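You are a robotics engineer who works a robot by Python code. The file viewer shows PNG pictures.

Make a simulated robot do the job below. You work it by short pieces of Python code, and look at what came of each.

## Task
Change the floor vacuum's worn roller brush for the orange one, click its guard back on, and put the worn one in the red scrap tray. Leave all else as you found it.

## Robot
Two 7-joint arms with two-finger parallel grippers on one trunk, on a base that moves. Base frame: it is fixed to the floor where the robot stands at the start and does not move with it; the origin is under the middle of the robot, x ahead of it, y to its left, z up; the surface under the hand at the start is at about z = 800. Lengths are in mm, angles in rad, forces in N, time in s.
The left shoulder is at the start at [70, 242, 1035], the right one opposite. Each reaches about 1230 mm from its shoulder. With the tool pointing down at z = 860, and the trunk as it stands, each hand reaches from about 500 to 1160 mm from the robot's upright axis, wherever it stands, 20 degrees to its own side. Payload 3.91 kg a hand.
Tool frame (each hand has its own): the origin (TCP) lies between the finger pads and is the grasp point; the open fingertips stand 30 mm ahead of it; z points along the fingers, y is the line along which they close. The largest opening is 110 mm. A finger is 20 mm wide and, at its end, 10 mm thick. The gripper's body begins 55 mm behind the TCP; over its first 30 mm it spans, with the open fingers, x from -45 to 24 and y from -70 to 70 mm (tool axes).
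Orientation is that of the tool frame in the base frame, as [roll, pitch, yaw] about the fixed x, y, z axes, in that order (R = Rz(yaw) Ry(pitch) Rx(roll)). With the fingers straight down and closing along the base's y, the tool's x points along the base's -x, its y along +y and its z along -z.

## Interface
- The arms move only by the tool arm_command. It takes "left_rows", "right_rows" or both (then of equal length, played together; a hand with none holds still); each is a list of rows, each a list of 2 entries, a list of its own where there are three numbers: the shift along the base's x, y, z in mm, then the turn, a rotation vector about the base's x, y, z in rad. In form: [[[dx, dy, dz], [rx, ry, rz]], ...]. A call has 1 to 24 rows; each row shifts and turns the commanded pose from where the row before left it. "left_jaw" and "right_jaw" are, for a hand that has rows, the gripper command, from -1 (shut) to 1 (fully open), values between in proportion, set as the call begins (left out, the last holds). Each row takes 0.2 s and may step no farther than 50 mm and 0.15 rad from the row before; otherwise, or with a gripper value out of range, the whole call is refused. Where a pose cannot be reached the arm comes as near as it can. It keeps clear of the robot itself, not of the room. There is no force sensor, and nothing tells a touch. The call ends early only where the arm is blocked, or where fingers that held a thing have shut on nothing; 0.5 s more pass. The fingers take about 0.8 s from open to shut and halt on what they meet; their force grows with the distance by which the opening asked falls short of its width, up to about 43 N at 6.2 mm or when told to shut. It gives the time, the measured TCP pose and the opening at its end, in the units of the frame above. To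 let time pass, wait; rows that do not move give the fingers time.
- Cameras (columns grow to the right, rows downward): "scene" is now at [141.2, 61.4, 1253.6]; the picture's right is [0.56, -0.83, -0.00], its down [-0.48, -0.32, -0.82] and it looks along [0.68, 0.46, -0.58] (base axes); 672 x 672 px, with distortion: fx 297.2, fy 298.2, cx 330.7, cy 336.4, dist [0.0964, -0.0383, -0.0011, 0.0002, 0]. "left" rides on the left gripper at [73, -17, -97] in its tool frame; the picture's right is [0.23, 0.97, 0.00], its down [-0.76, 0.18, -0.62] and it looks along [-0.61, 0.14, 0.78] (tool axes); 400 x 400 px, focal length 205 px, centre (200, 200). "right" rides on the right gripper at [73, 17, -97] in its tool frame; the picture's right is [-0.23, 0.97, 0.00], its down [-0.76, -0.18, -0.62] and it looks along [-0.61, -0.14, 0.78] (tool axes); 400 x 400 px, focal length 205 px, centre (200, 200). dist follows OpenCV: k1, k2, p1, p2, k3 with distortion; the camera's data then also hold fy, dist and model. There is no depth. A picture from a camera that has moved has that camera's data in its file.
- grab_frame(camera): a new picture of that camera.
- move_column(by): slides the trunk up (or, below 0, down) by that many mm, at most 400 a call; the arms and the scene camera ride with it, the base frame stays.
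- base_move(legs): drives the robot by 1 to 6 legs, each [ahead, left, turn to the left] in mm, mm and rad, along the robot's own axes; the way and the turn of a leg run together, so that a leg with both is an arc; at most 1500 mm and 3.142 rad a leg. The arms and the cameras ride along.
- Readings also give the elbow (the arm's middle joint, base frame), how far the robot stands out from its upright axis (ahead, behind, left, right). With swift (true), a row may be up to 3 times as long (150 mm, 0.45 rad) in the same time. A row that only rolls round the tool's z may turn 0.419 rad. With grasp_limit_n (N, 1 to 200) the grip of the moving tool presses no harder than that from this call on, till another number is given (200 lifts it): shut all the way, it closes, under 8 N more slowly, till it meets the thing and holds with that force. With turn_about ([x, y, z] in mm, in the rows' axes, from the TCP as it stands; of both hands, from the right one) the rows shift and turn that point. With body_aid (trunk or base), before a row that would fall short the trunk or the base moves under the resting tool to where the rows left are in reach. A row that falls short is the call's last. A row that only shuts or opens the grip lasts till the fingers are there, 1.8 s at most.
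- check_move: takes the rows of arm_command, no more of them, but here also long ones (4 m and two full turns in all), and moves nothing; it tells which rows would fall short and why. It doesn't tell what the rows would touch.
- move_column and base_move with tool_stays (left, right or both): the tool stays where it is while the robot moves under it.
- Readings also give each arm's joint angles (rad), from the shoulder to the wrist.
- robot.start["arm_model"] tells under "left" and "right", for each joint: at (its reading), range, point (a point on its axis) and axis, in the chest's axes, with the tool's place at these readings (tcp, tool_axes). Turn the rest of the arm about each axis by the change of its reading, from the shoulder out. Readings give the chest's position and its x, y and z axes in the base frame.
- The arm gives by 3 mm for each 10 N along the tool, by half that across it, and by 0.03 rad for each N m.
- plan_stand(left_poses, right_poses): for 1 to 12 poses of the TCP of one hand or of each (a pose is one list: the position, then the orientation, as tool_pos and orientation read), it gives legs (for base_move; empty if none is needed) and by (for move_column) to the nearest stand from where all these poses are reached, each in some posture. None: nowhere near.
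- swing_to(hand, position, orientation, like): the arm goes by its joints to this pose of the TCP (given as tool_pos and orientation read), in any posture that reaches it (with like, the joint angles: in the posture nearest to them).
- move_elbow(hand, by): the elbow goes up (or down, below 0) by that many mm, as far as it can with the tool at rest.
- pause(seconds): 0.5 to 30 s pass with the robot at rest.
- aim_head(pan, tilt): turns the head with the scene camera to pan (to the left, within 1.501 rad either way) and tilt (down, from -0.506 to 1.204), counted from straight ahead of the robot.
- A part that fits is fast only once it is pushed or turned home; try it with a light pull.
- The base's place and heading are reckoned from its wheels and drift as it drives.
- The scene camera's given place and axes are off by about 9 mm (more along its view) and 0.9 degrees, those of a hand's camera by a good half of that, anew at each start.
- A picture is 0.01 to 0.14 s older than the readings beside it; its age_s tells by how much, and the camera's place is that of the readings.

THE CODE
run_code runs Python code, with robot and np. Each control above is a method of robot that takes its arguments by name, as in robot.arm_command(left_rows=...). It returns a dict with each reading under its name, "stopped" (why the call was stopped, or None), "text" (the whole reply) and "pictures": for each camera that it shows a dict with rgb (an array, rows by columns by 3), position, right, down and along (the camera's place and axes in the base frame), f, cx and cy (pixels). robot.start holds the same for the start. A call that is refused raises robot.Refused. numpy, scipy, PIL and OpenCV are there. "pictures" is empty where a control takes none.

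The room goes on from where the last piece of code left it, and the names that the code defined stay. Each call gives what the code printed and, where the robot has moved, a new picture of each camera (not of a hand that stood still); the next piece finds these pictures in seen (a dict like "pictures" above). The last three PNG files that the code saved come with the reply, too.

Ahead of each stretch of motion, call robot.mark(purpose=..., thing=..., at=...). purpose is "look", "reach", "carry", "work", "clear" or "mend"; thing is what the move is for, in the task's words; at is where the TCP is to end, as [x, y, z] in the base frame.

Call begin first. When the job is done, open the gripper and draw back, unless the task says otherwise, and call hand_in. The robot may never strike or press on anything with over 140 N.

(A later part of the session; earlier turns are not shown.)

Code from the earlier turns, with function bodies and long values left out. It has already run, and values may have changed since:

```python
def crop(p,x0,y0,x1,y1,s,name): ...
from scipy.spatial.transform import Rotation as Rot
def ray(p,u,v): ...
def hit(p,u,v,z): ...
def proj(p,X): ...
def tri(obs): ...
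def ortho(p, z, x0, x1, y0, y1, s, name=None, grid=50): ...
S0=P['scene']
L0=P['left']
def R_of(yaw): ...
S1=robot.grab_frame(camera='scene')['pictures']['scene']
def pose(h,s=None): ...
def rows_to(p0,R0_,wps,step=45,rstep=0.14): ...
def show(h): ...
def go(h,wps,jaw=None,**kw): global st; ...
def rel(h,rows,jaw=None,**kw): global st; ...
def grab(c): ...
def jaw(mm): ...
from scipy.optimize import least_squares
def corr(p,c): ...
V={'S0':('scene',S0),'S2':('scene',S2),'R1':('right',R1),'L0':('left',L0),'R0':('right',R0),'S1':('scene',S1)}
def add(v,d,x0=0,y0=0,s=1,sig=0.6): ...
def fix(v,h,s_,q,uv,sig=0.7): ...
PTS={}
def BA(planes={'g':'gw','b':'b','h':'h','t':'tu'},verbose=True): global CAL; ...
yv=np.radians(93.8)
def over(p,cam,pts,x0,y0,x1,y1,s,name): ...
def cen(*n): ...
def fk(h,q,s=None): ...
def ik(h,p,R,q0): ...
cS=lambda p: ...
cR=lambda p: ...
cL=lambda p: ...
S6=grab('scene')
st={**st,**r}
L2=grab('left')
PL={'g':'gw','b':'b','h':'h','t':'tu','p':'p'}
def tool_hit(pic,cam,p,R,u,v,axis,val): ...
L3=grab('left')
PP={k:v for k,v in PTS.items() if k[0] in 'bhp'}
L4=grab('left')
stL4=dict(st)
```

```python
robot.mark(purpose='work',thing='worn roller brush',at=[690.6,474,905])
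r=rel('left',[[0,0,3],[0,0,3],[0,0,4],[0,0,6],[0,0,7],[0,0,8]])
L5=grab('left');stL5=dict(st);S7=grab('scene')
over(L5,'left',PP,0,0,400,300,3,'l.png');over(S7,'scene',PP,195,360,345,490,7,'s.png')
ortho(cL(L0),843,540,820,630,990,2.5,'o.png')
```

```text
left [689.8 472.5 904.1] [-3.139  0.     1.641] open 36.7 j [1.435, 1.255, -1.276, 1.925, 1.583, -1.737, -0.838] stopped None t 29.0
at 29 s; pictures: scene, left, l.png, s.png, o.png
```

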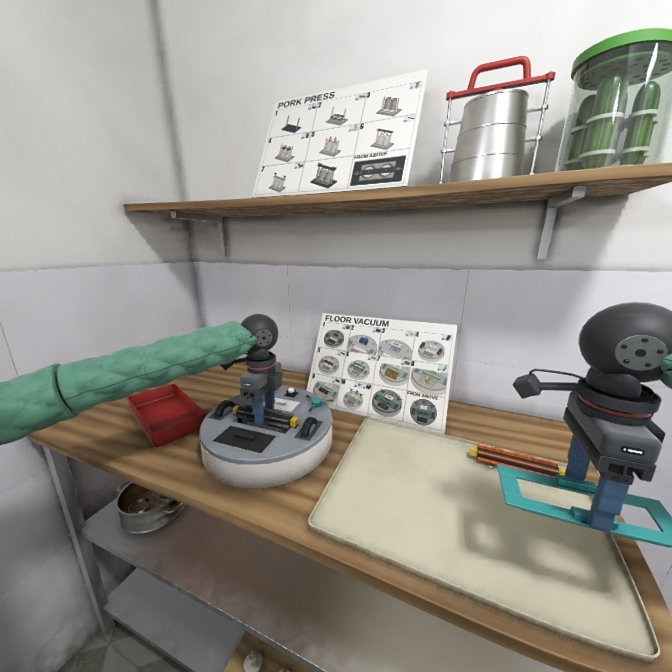

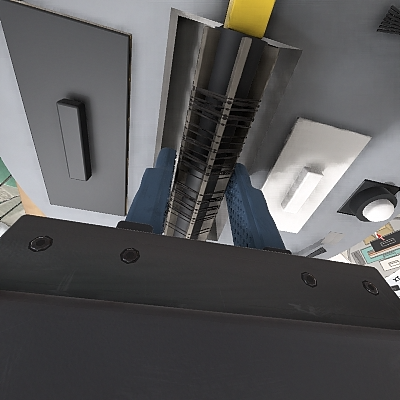

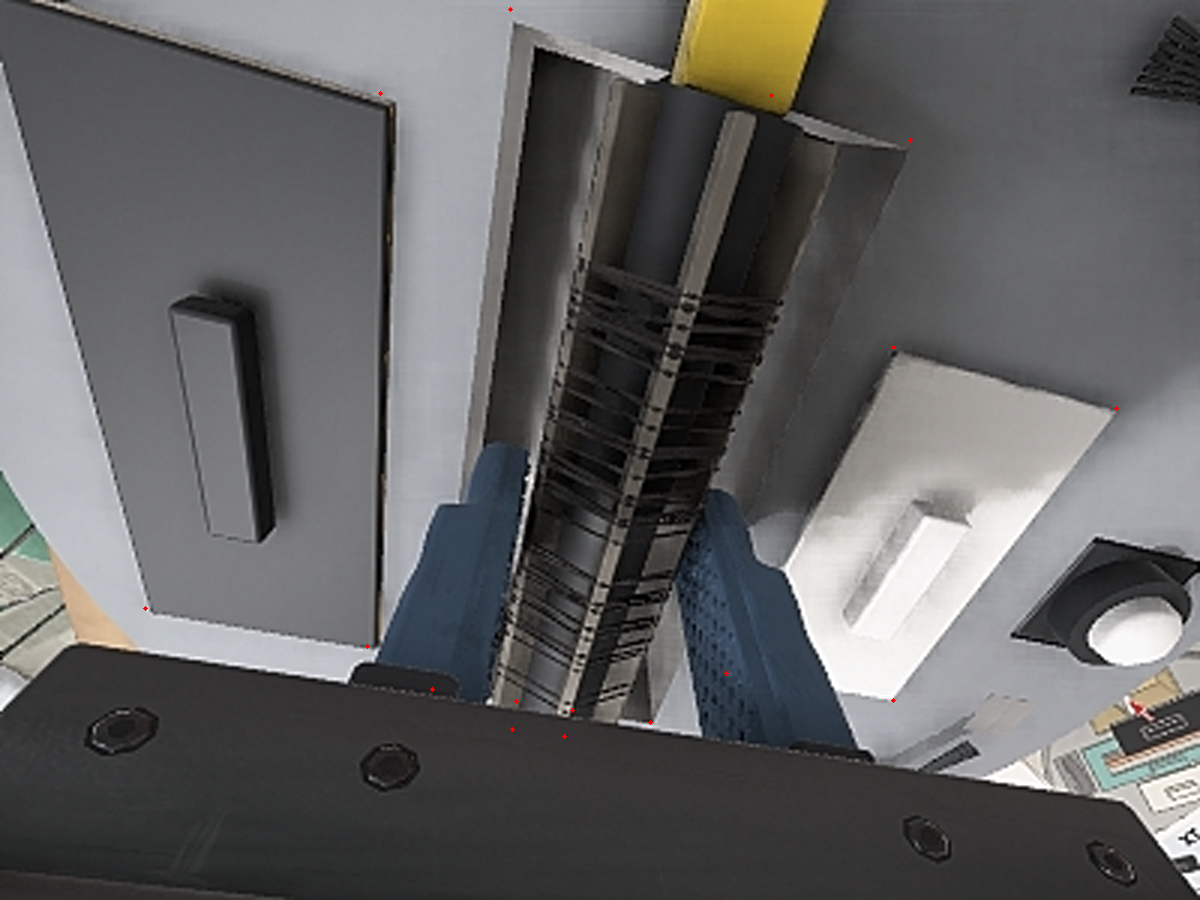

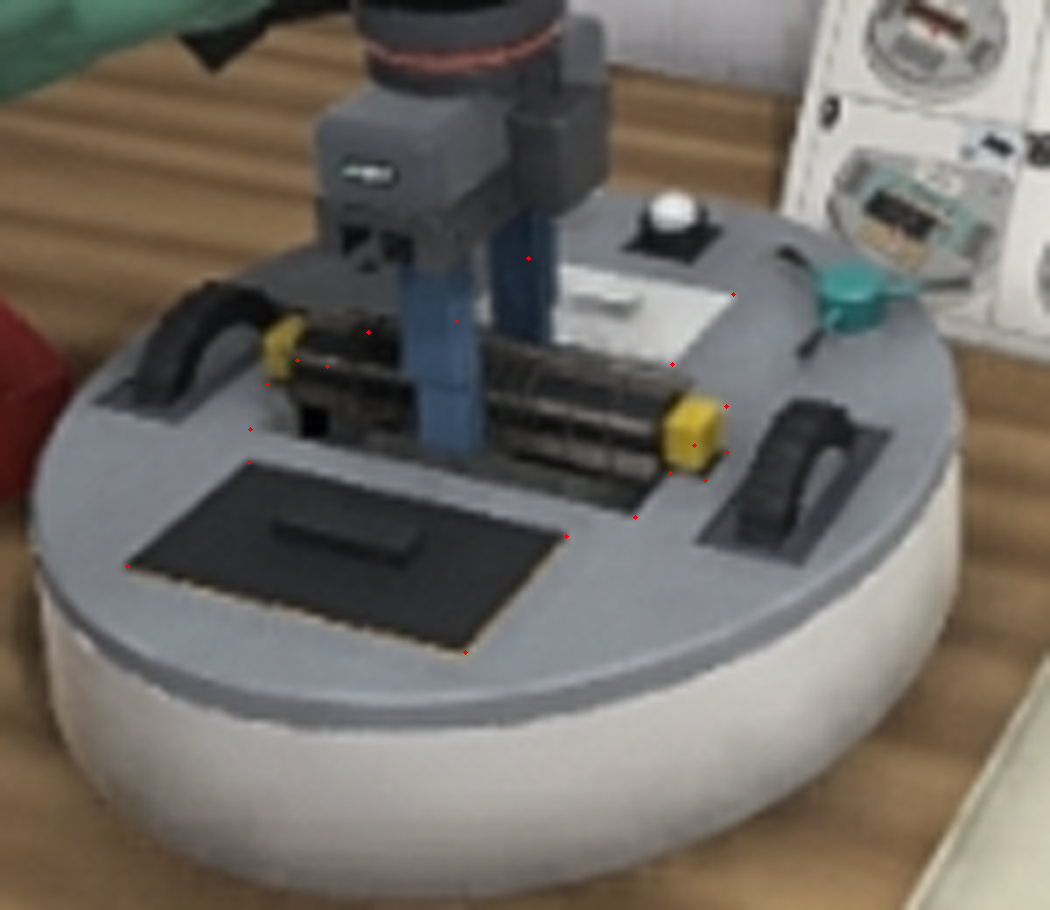

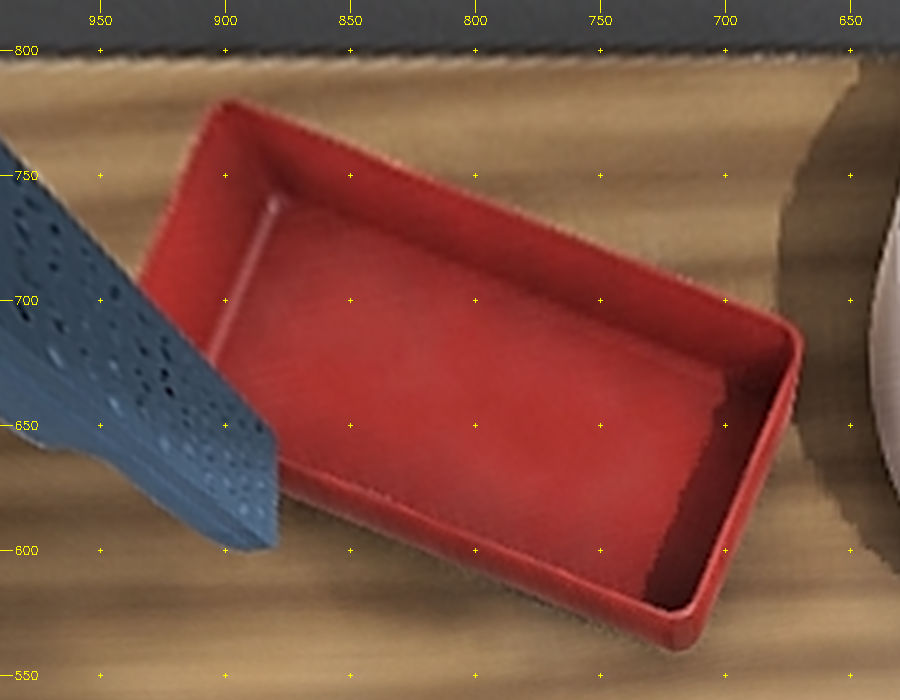

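```python
print(tri([(cS(S0),190+350/9,250+592/9),(cL(L0),80+552/5,110+80/5)]), tri([(cS(S0),190+432/9,250+213/9),(cL(L0),80+848/5,110+597/5)]))
robot.mark(purpose='carry',thing='worn roller brush to the red scrap tray',at=[677,807,846])
yr=np.radians(68)
r=go('left',[([690,474,950],None,25),([688,510,968],R_of(yv-.04)),([680,730,962],R_of(yr+.05)),([677,795,925],R_of(yr),40),([677,807,885],None),([677,807,858],None,15)])
L6=grab('left');crop(L6,0,0,400,300,3,'l.png')
```

```text
(array([575.762, 717.872, 801.487]), [np.float64(1.5587489855591439), np.float64(1.5587489855591365)]) (array([775.471, 900.756, 807.38 ]), [np.float64(0.8429255159738507), np.float64(0.842925515973865)])
left [678.8 809.4 859.5] [ 3.14  -0.002  1.186] open 36.7 j [1.356, 1.449, -1.283, 1.466, 1.534, -1.634, -1.944] stopped None t 32.1
at 32 s; pictures: scene, left, l.png
```

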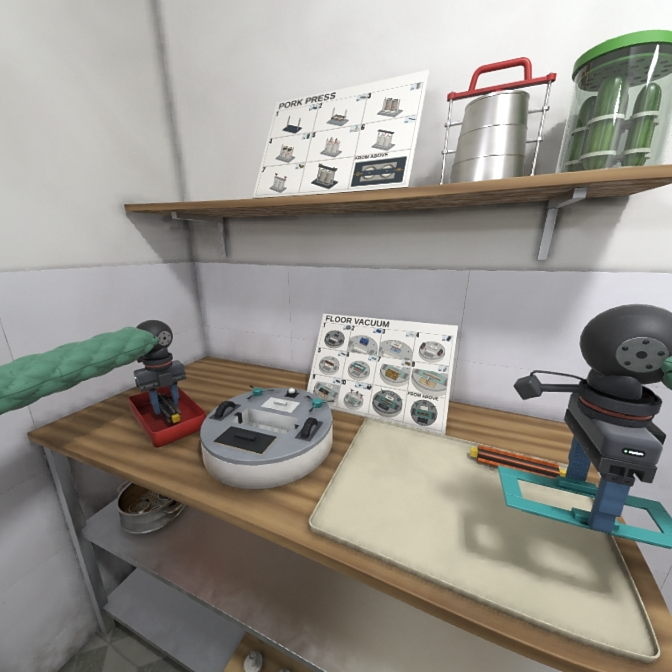

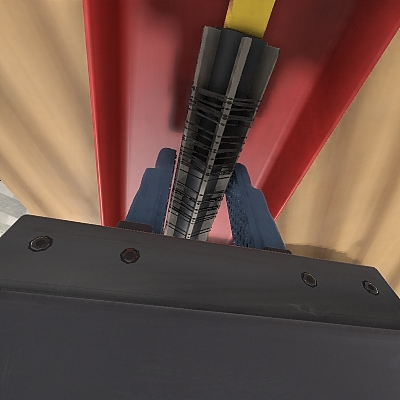

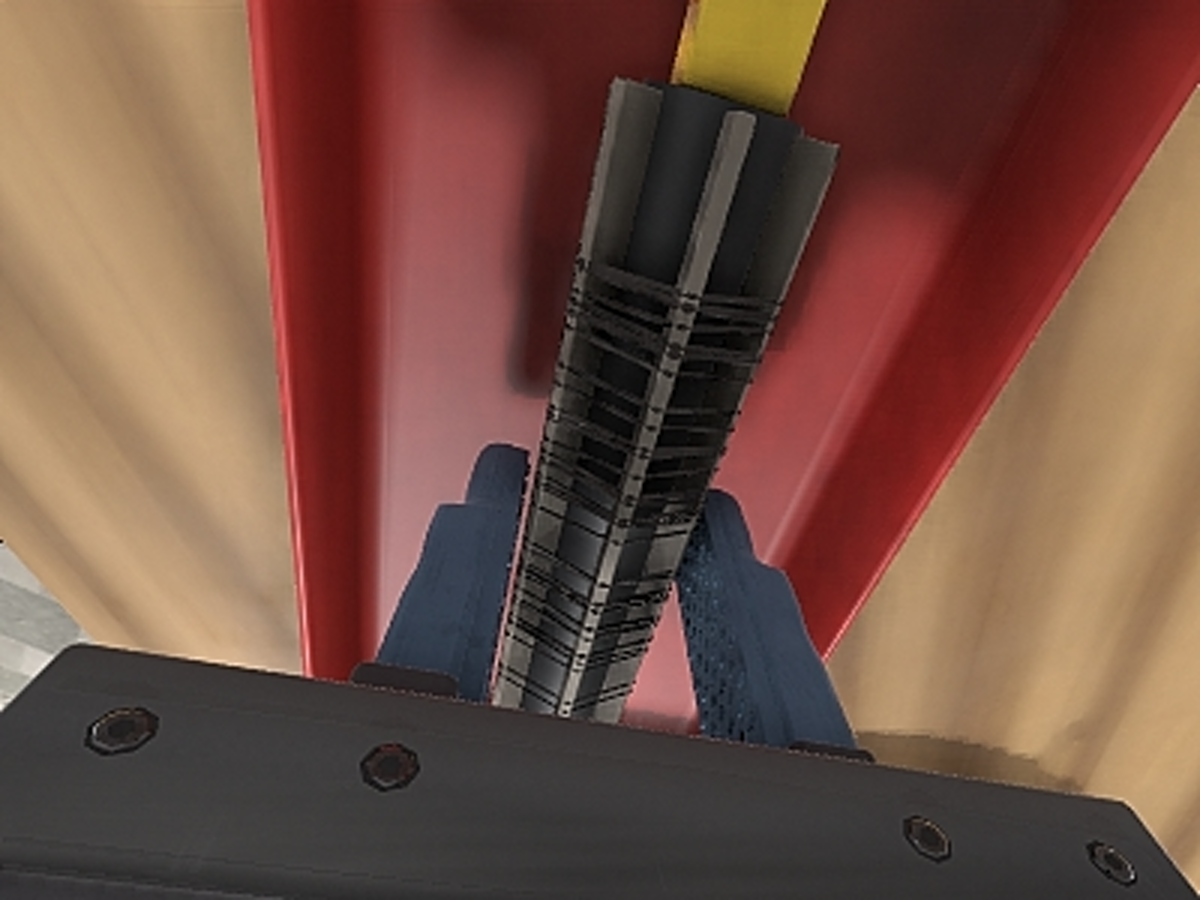

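```python
r=rel('left',[[0,0,-7],[0,0,-4],[0,0,-2.5]])
robot.mark(purpose='clear',thing='worn roller brush',at=[678,808,846])
r=rel('left',[[0,0,0]],jaw=jaw(58))
L7=grab('left');crop(L7,0,0,400,300,3,'l.png')
S8=grab('scene')
ortho(cS(S1),822,780,920,-200,40,4,'o.png');over(S8,'scene',PP,195,360,345,490,7,'s.png')
```

```text
left [677.6 807.9 846.9] [3.139 0.001 1.183] open 36.7 j [1.339, 1.45, -1.288, 1.47, 1.534, -1.611, -1.943] stopped None t 32.9
left [678.  807.5 846.7] [3.141 0.003 1.183] open 57.5 j [1.337, 1.449, -1.288, 1.468, 1.536, -1.611, -1.943] stopped None t 33.7
at 34 s; pictures: scene, left, l.png, o.png, s.png
```

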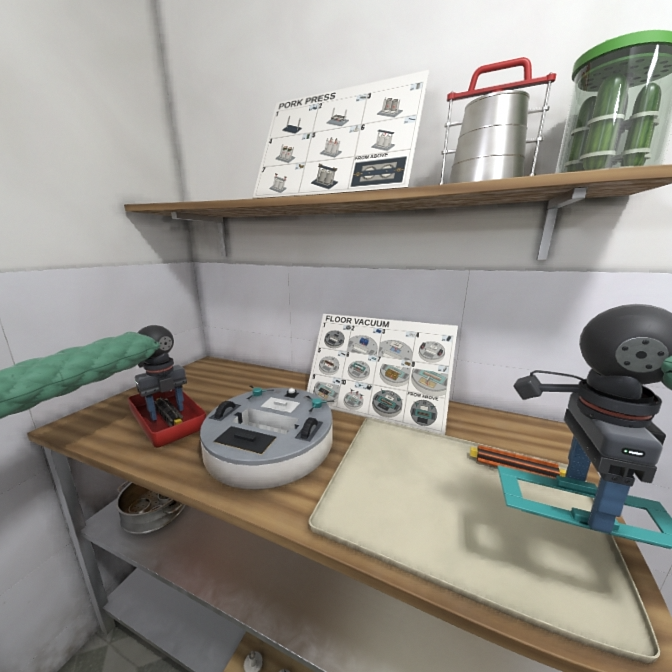

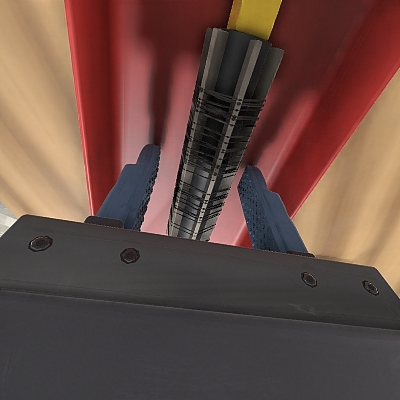

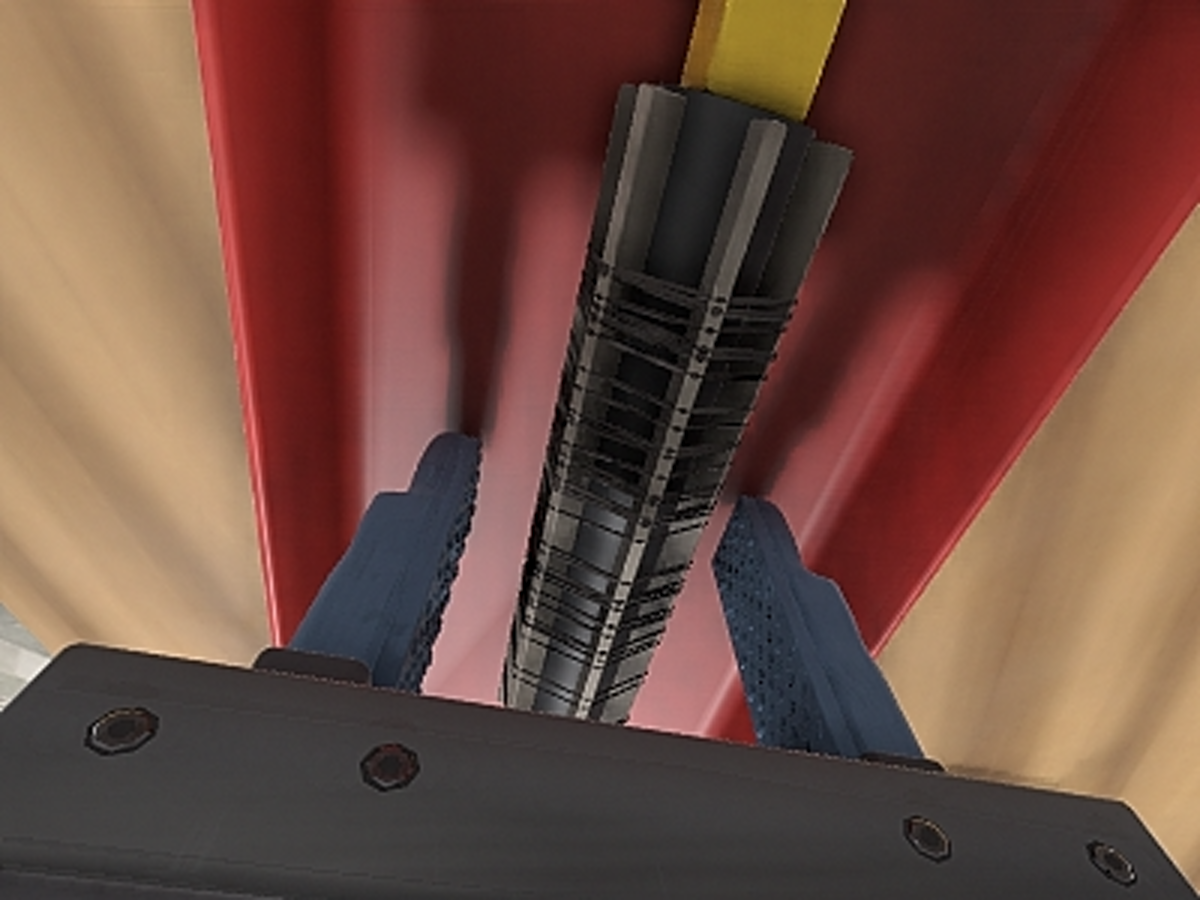

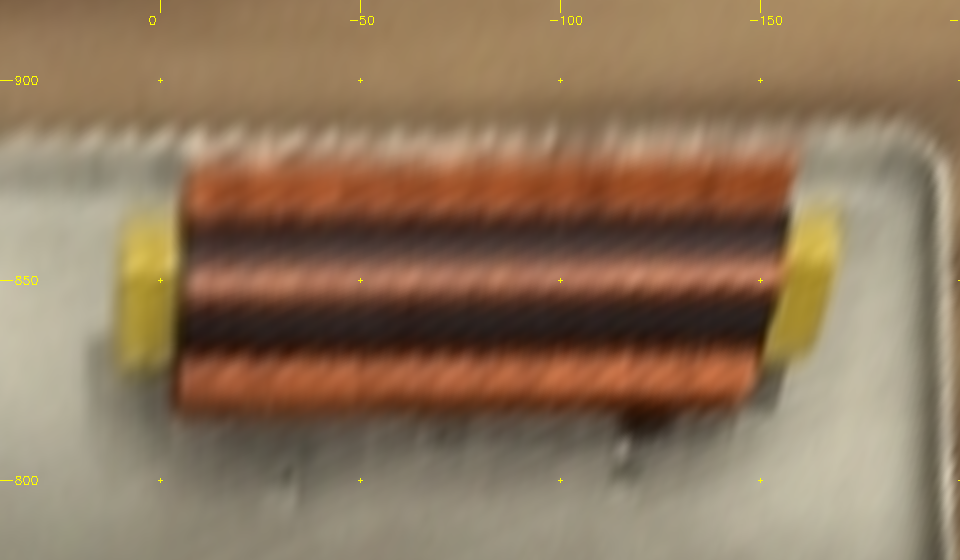

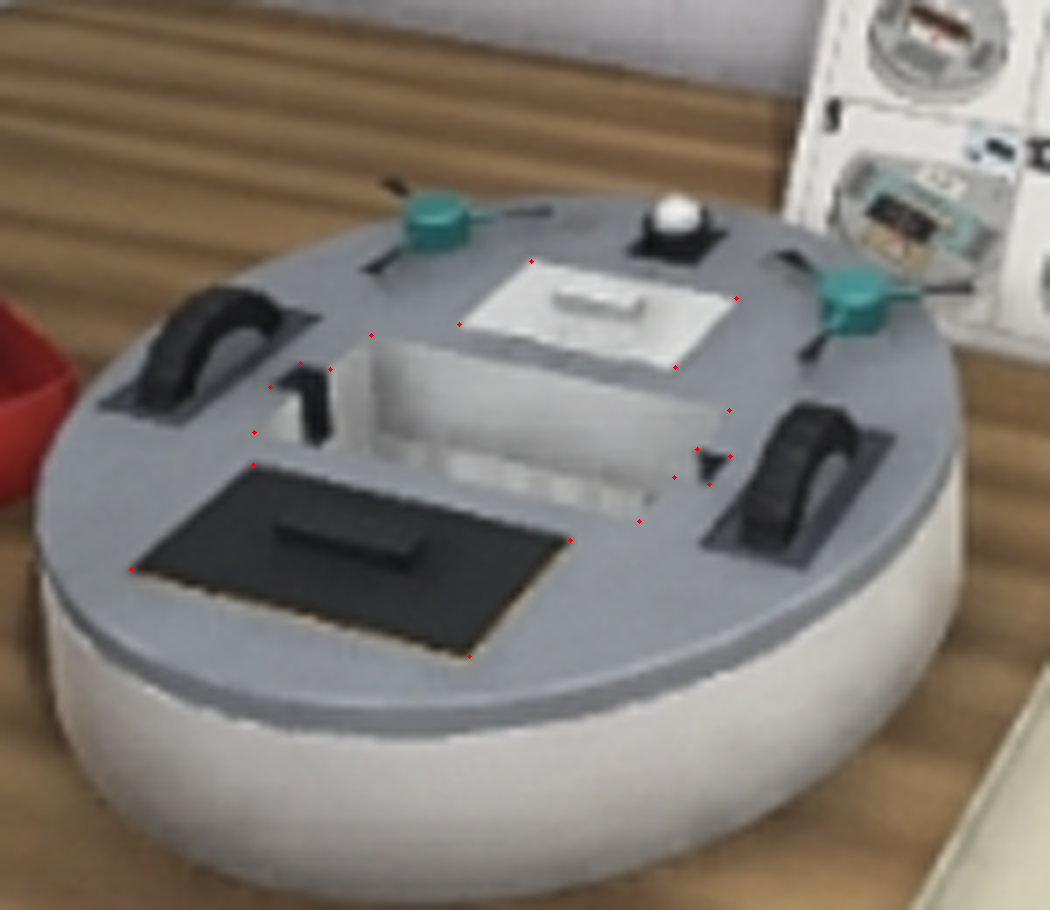

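```python
yb=np.radians(91)
wps=[([678,807,893],None,48),([682,785,935],None,49),([690,745,962],R_of(yr+.03),49.5),([832,10,962],R_of(yb),48),([846,-65,925],None,45),([848,-79,896],None,20)]
rows=rows_to(*pose('left'),wps);print(len(rows),robot.check_move(left_rows=rows)['text'])
robot.mark(purpose='reach',thing='orange roller brush',at=[848,-79,845])
r=go('left',wps)
L8=grab('left');stL8=dict(st);crop(L8,0,0,400,300,3,'l.png')
crop(L8,160,0,300,100,8,'a.png');crop(L8,120,130,260,250,8,'b.png')
```

```text
23 every row is in reach
left [847.5 -78.8 896. ] [ 3.136 -0.006  1.585] open 57.5 j [1.557, 0.286, -1.435, 1.438, 1.524, -1.696, -0.408] stopped None t 38.9
at 39 s; pictures: scene, left, l.png, a.png, b.png
```

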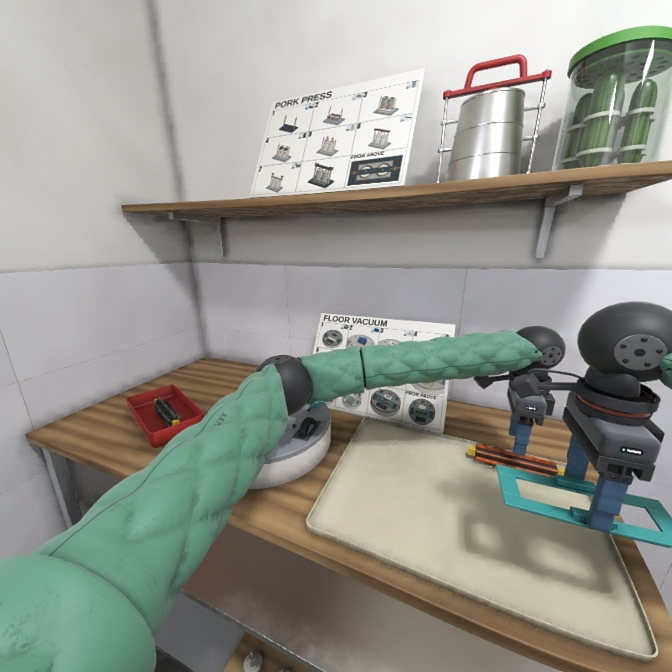

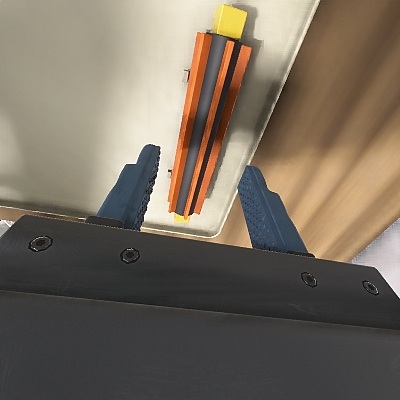

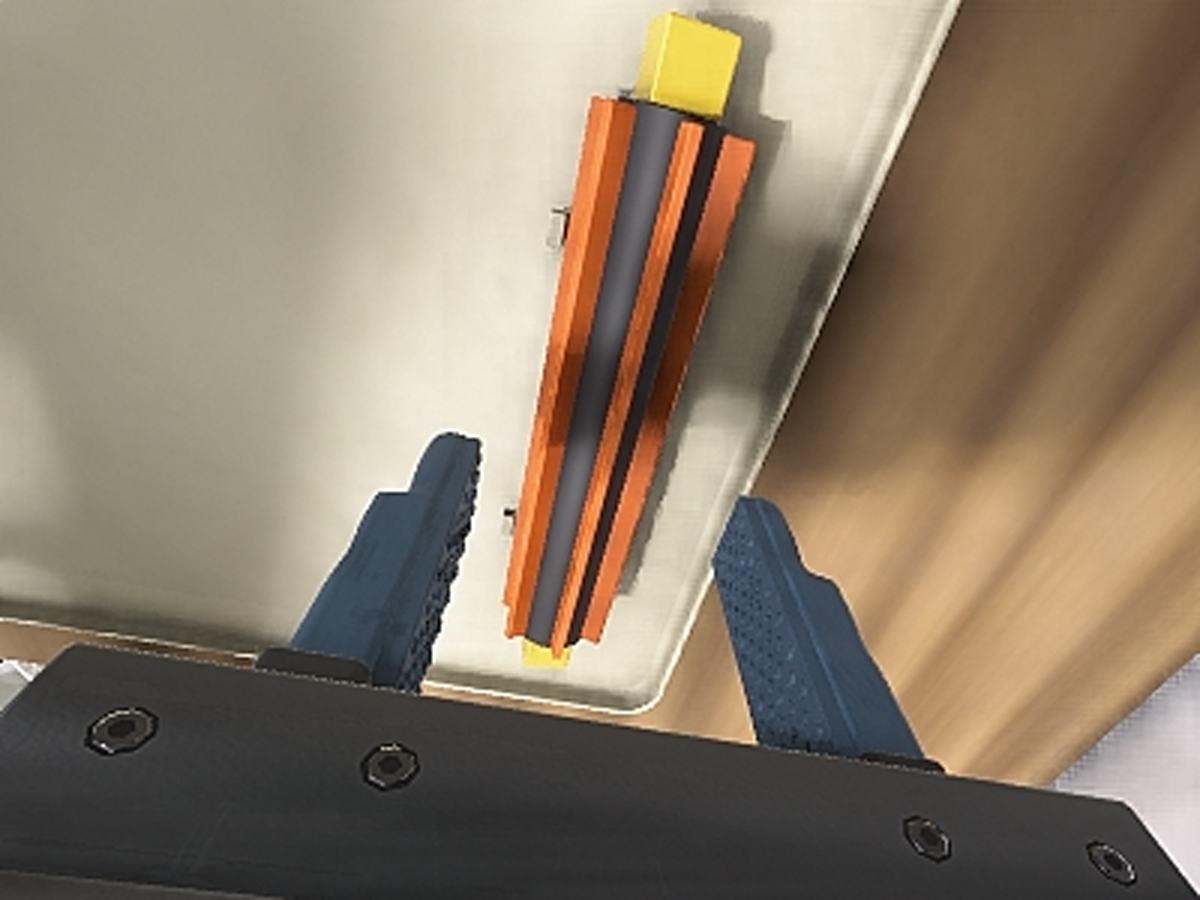

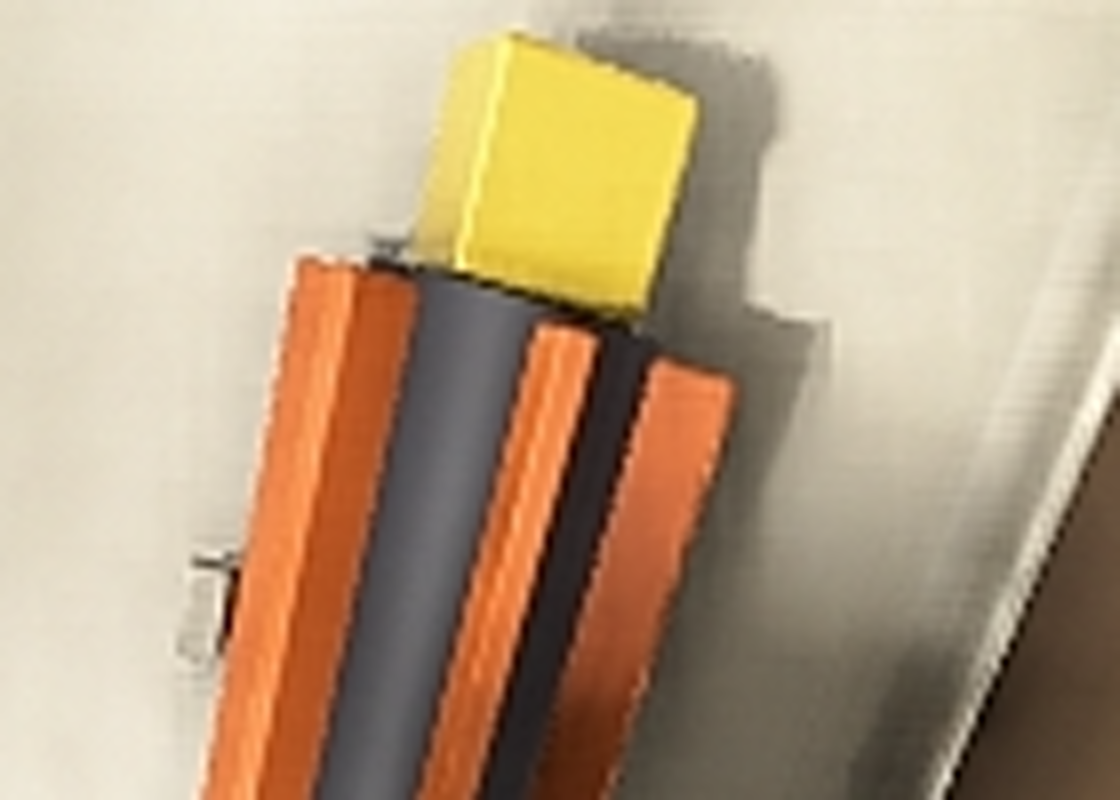

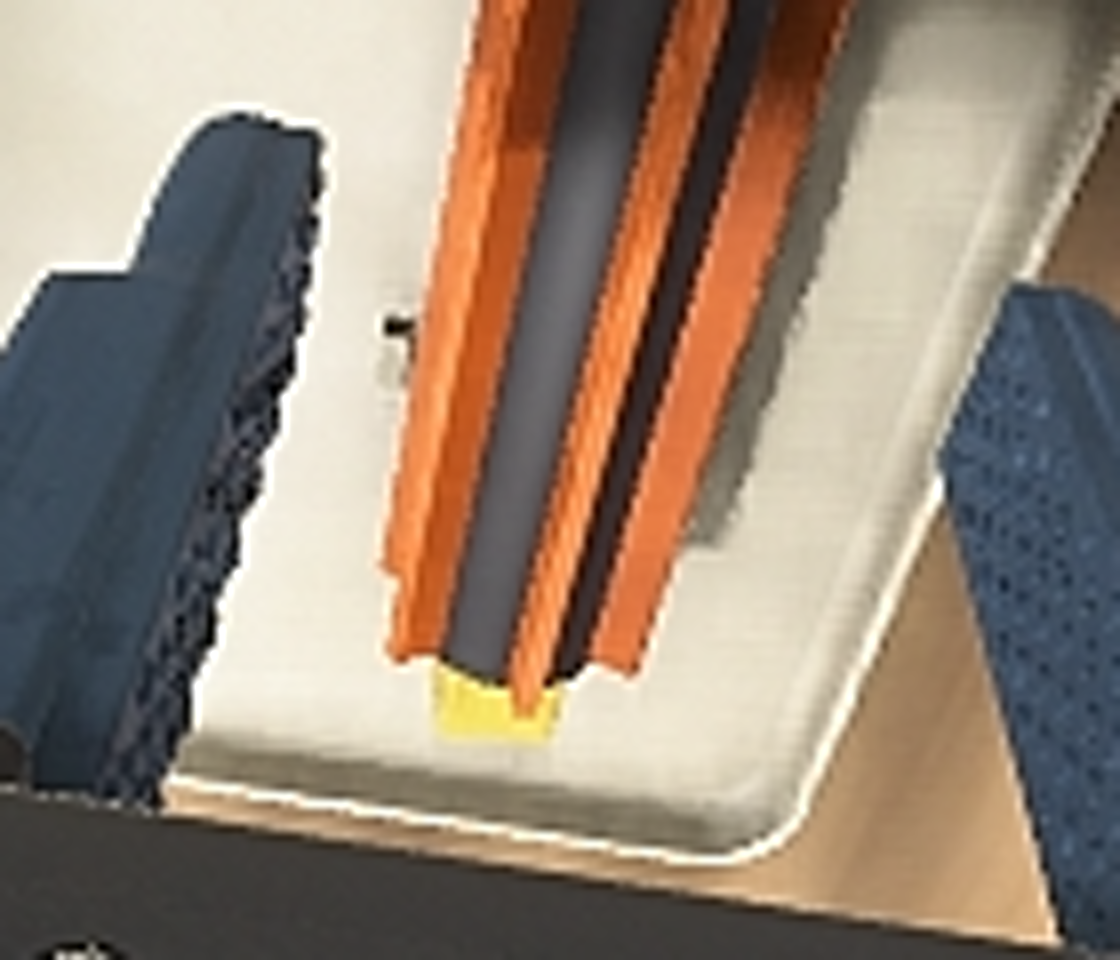

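```python
def bpt(n,D):
    A1,A0,Wb,Hb,Af,Rf=D[:6]
    if n[0]=='B': # B end(L/R) out/in(o/i) near/far top/bottom
        return np.array([(1 if n[1]=='L' else -1)*(A1 if n[2]=='o' else A0),(1 if n[3]=='N' else -1)*Wb,(1 if n[4]=='t' else -1)*Hb])
    e=1 if n[1]=='L' else -1;ang=np.radians(float(n[2:]))  # + = far
    return np.array([e*Af,-Rf*np.sin(ang),Rf*np.cos(ang)])
def bR(x): return Rot.from_euler('ZYX',x[3:6])
def ob(d,x0,y0,s): return {k:np.array([x0+a/s,y0+b/s]) for k,(a,b) in d.items()}
oN={**ob({'BLoNt':(510,30),'BLoFt':(698,97),'BLoNb':(455,47),'BLiNt':(460,270),'BLiFt':(645,315),'FL0':(579,330),'FL-60':(340,265),'FL-120':(305,258),'FL60':(735,380)},160,0,8),
    **ob({'BRoNt':(436,733),'BRoFt':(548,744),'FR0':(524,715),'FR-60':(398,659),'FR-120':(386,570),'FR60':(638,673)},120,130,8)}
oW={**ob({'BLoFt':(727,96),'BLiFt':(667,325),'FL0':(573,318),'FL-60':(350,262),'FL60':(758,382)},160,0,8),
    **ob({'BRoNt':(445,742),'BRoFt':(556,757),'FR0':(514,728),'FR-60':(394,655),'FR60':(638,695)},120,130,8)}
def f(x):
    D=x[:6];a=x[6:12];b=x[12:18];D2=D.copy();D2[5]=x[18];res=[]
    for pic,o,ps,DD in((cL(L2),oW,a,D),(cL(L8),oN,b,D2)):
        for k,uv in o.items():res.append((proj(pic,ps[:3]+bR(ps).apply(bpt(k,DD)))[0]-uv)/0.6)
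    res.append([(a[2]-851)/1.0,a[4]/0.003,a[5]/0.03,b[4]/0.005])
    return np.concatenate(res)
s=least_squares(f,[87.3,74,7.6,8,72.5,18.5,690.5,474,851,yv,0,0,848,-79,822,yb,0,0.1,18.5],x_scale='jac')
sd=np.sqrt(np.diag(np.linalg.inv(s.jac.T@s.jac)))
print(s.x[:6],sd[:6],s.x[18]);print(s.x[6:12],sd[6:12]);print(s.x[12:18],sd[12:18]);print(s.fun.round(1))
BD=s.x[:6].copy();WB=s.x[6:12].copy();NB=s.x[12:18].copy();RfN=s.x[18]
crop(L6,185,0,295,70,10,'a.png');crop(L6,150,190,230,250,10,'b.png');crop(S1,460,435,580,490,9,'c.png')
```

```text
[87.031 73.962  7.584  7.976 72.087 18.494] [0.604 0.53  0.154 0.469 0.493 0.261] 18.51659612776013
[690.672 474.026 851.      1.638  -0.     -0.007] [0.285 0.456 1.    0.002 0.003 0.018]
[846.286 -80.159 822.372   1.586  -0.002   0.163] [0.213 0.465 1.212 0.002 0.004 0.013]
[-0.2 -0.1 -1.3 -0.7  0.3  0.8  0.8 -0.6  0.1  0.4 -0.5 -0.2 -0.3  0.7
  0.2 -0.5  0.1 -0.3  0.7  0.5 -0.5 -0.1  0.7  0.5  0.2  0.2 -0.9 -1.4
 -1.2  1.3  0.3 -0.1  1.1 -0.7  0.1 -0.1 -0.3  0.4  0.9  1.1  0.6 -0.2
  0.4  0.4 -1.1 -0.1  0.  -1.  -0.1  0.  -0.  -0.1 -0.2 -0.4]
at 39 s; pictures: a.png, b.png, c.png
```

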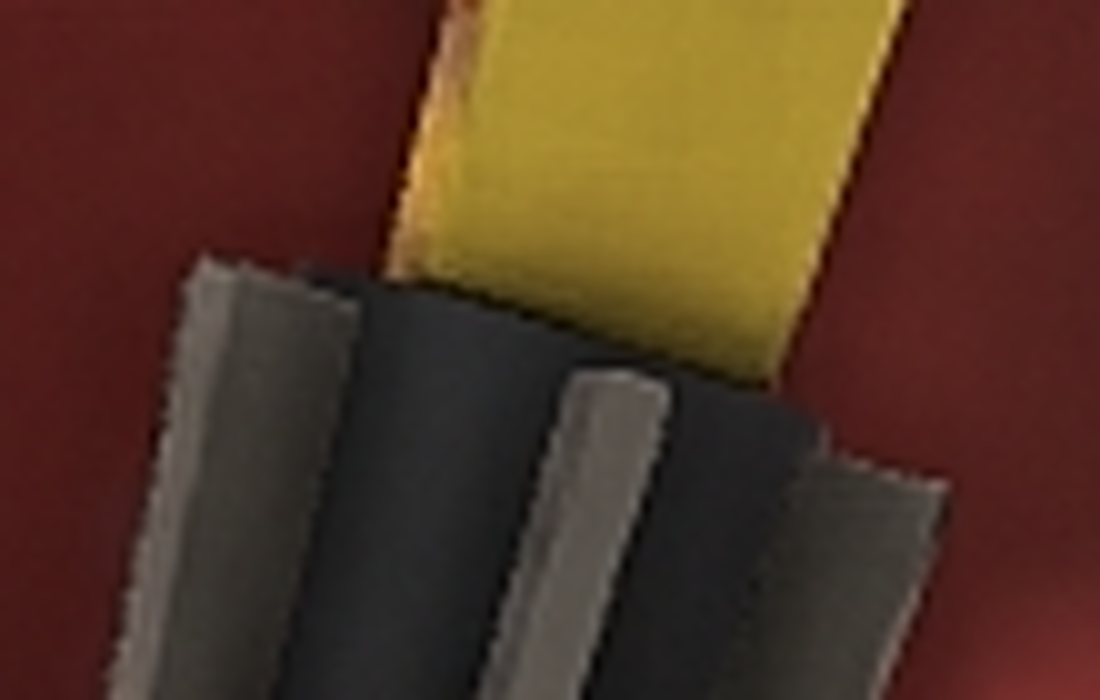

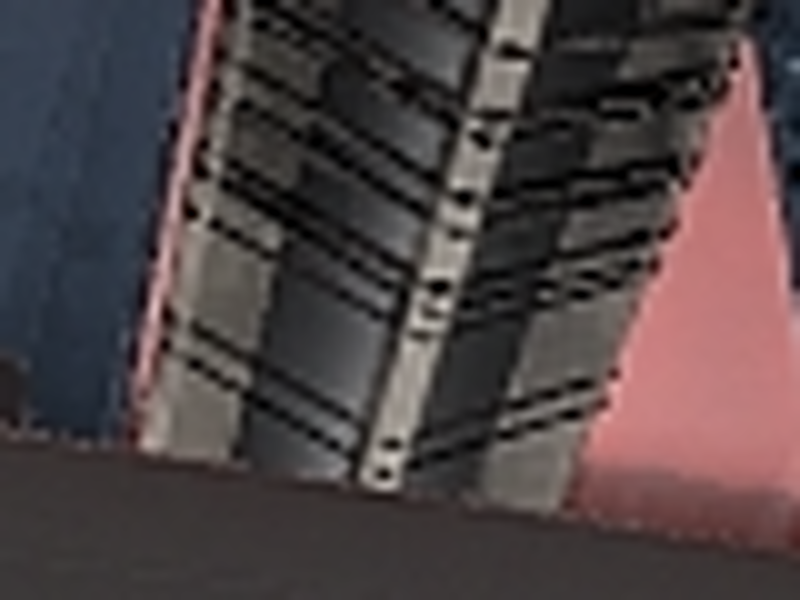

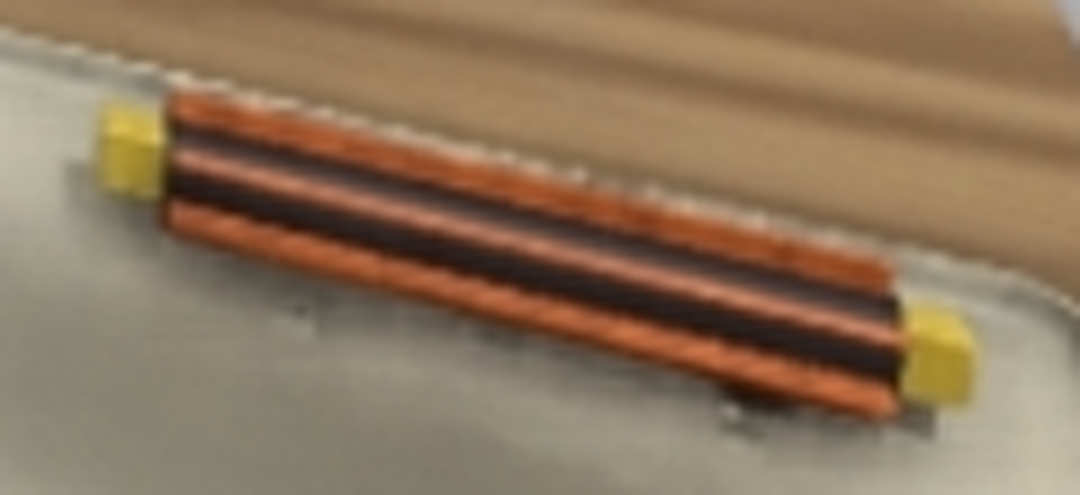

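```python
print('rim',hit(cL(L8),830/3,310/3,812),hit(cL(L8),750/3,480/3,812))
pw,Rw=pose('left',stL4)
Rrel=bR(WB).inv()*Rw;prel=bR(WB).inv().apply(pw-WB[:3]);print(prel,Rrel.as_euler('xyz'))
NBf=NB.copy();NBf[4]=0
Rg=bR(NBf)*Rrel;pg=NBf[:3]+bR(NBf).apply(prel);up=-Rg.apply([0,0,1]);print(pg,Rg.as_euler('xyz'),up)
robot.mark(purpose='reach',thing='orange roller brush',at=pg.round(1).tolist())
r=go('left',[(pg+up*30,Rg,10),(pg+up*6,Rg,12),(pg+up*1,Rg,10)],jaw=jaw(47))
L9=grab('left');stL9=dict(st);crop(L9,0,0,400,300,3,'l.png');crop(L9,185,0,295,70,10,'a.png');crop(L9,150,190,230,250,10,'b.png')
```

```text
rim [899.764 -35.912 812.   ] [898.375 -87.965 812.   ]
[ 0.079 -0.179 22.299] [-3.137 -0.001  0.003]
[850.087 -80.02  844.345] [-2.973 -0.001  1.589] [0.168 0.002 0.986]
left [851.8 -79.2 844.5] [-2.968  0.001  1.592] open 46.6 j [1.487, 0.253, -1.429, 1.335, 1.609, -1.738, -0.459] stopped None t 41.3
at 41 s; pictures: scene, left, l.png, a.png, b.png
```

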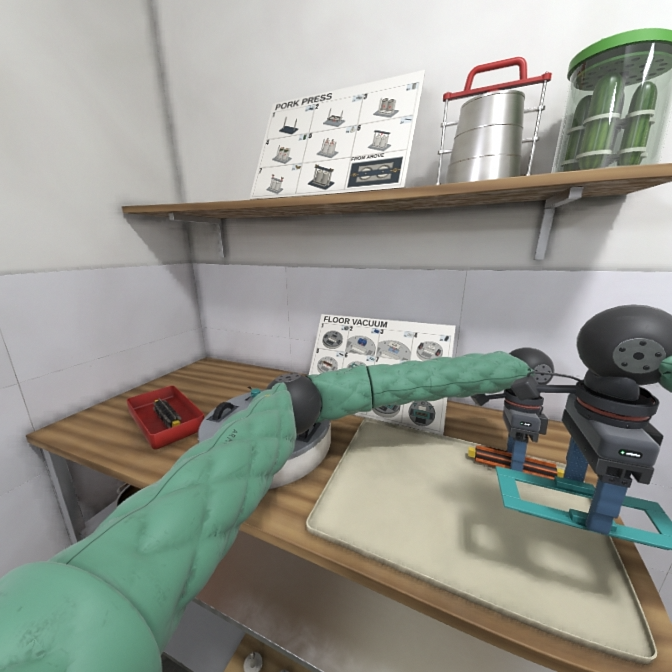

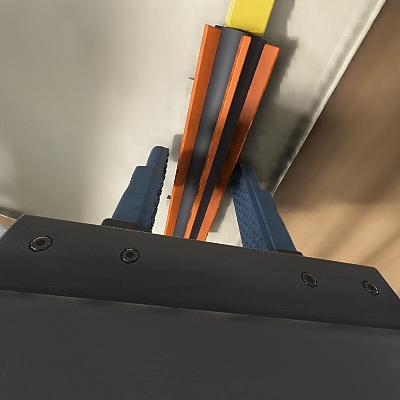

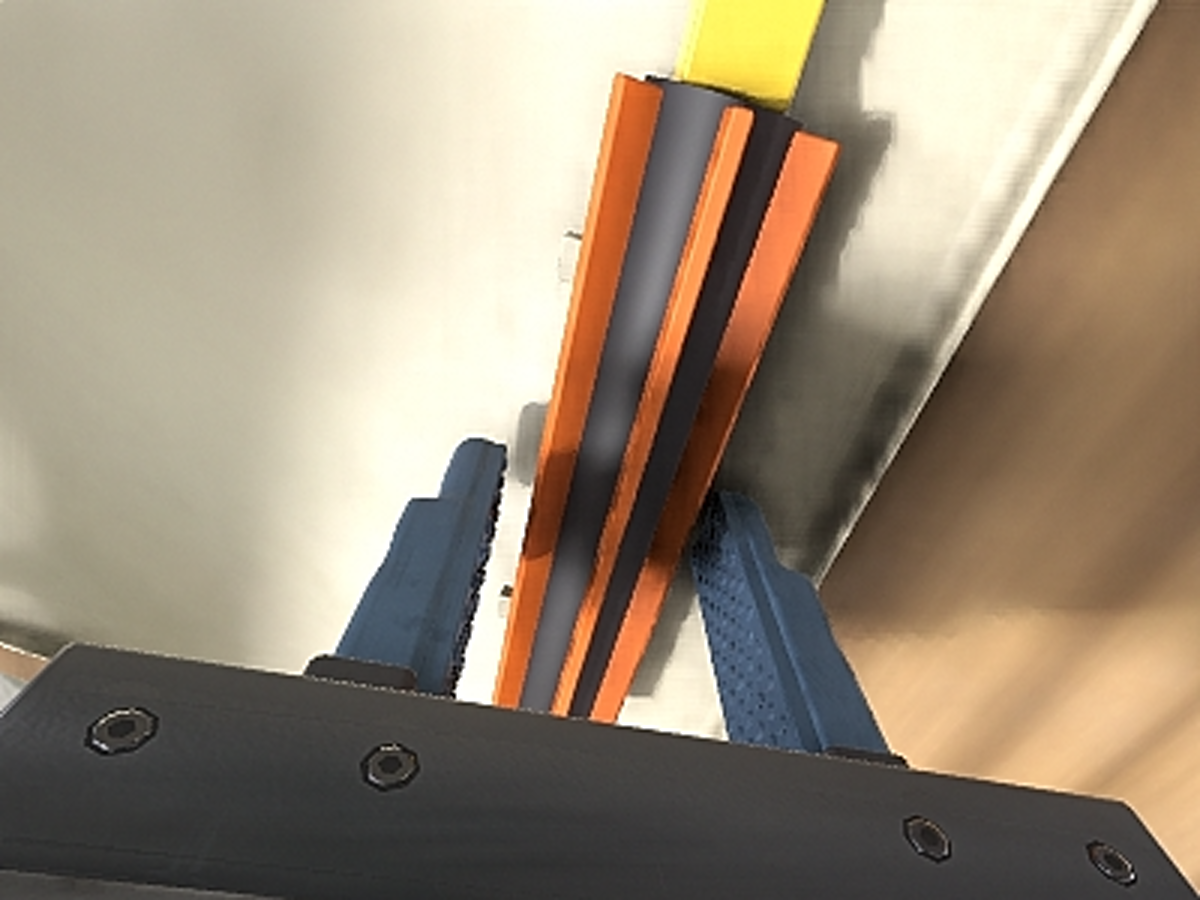

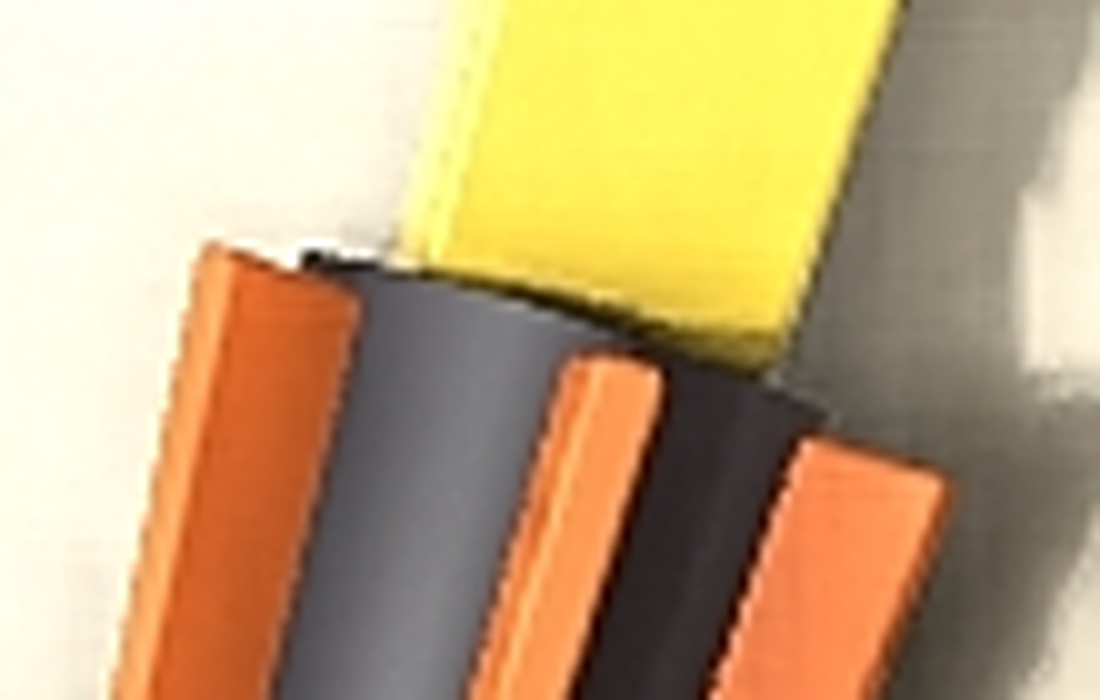

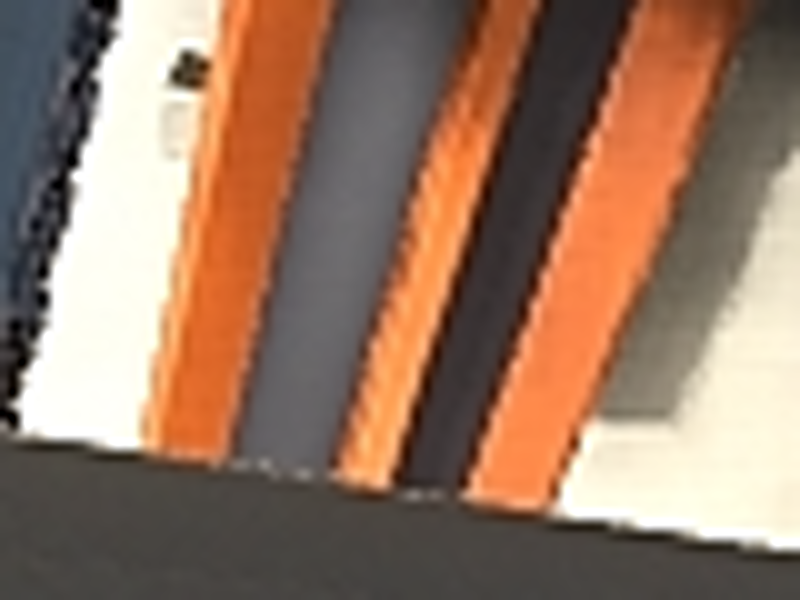

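```python
r=rel('left',[[0,0,0]],jaw=-1)
L10=grab('left')
if 33<st['left_opening']<40:
    robot.mark(purpose='carry',thing='orange roller brush to the vacuum',at=[690.6,474,910])
    p,R=pose('left')
    wps=[(p+[0,0,30],None,15),([846,-70,915],Rg,45),([832,-35,950],R_of(yv),45),([705,420,965],R_of(yv),48),([690.6,474,955],None,30),([690.6,474,912],Rw,22)]
    print(len(rows_to(p,R,wps)))
    r=go('left',wps)
L11=grab('left');stL11=dict(st);S9=grab('scene')
over(L11,'left',PP,0,0,400,300,3,'l.png');crop(L11,185,0,295,70,10,'a.png');crop(L11,150,190,230,250,10,'b.png')
```

```text
left [852.3 -79.6 844.7] [-2.966 -0.004  1.592] open 36.7 j [1.487, 0.25, -1.429, 1.33, 1.611, -1.742, -0.461] stopped None t 42.3
19
left [689.2 476.1 912.2] [3.135 0.001 1.638] open 36.7 j [1.492, 1.267, -1.333, 1.927, 1.595, -1.721, -0.845] stopped None t 47.3
at 47 s; pictures: scene, left, l.png, a.png, b.png
```

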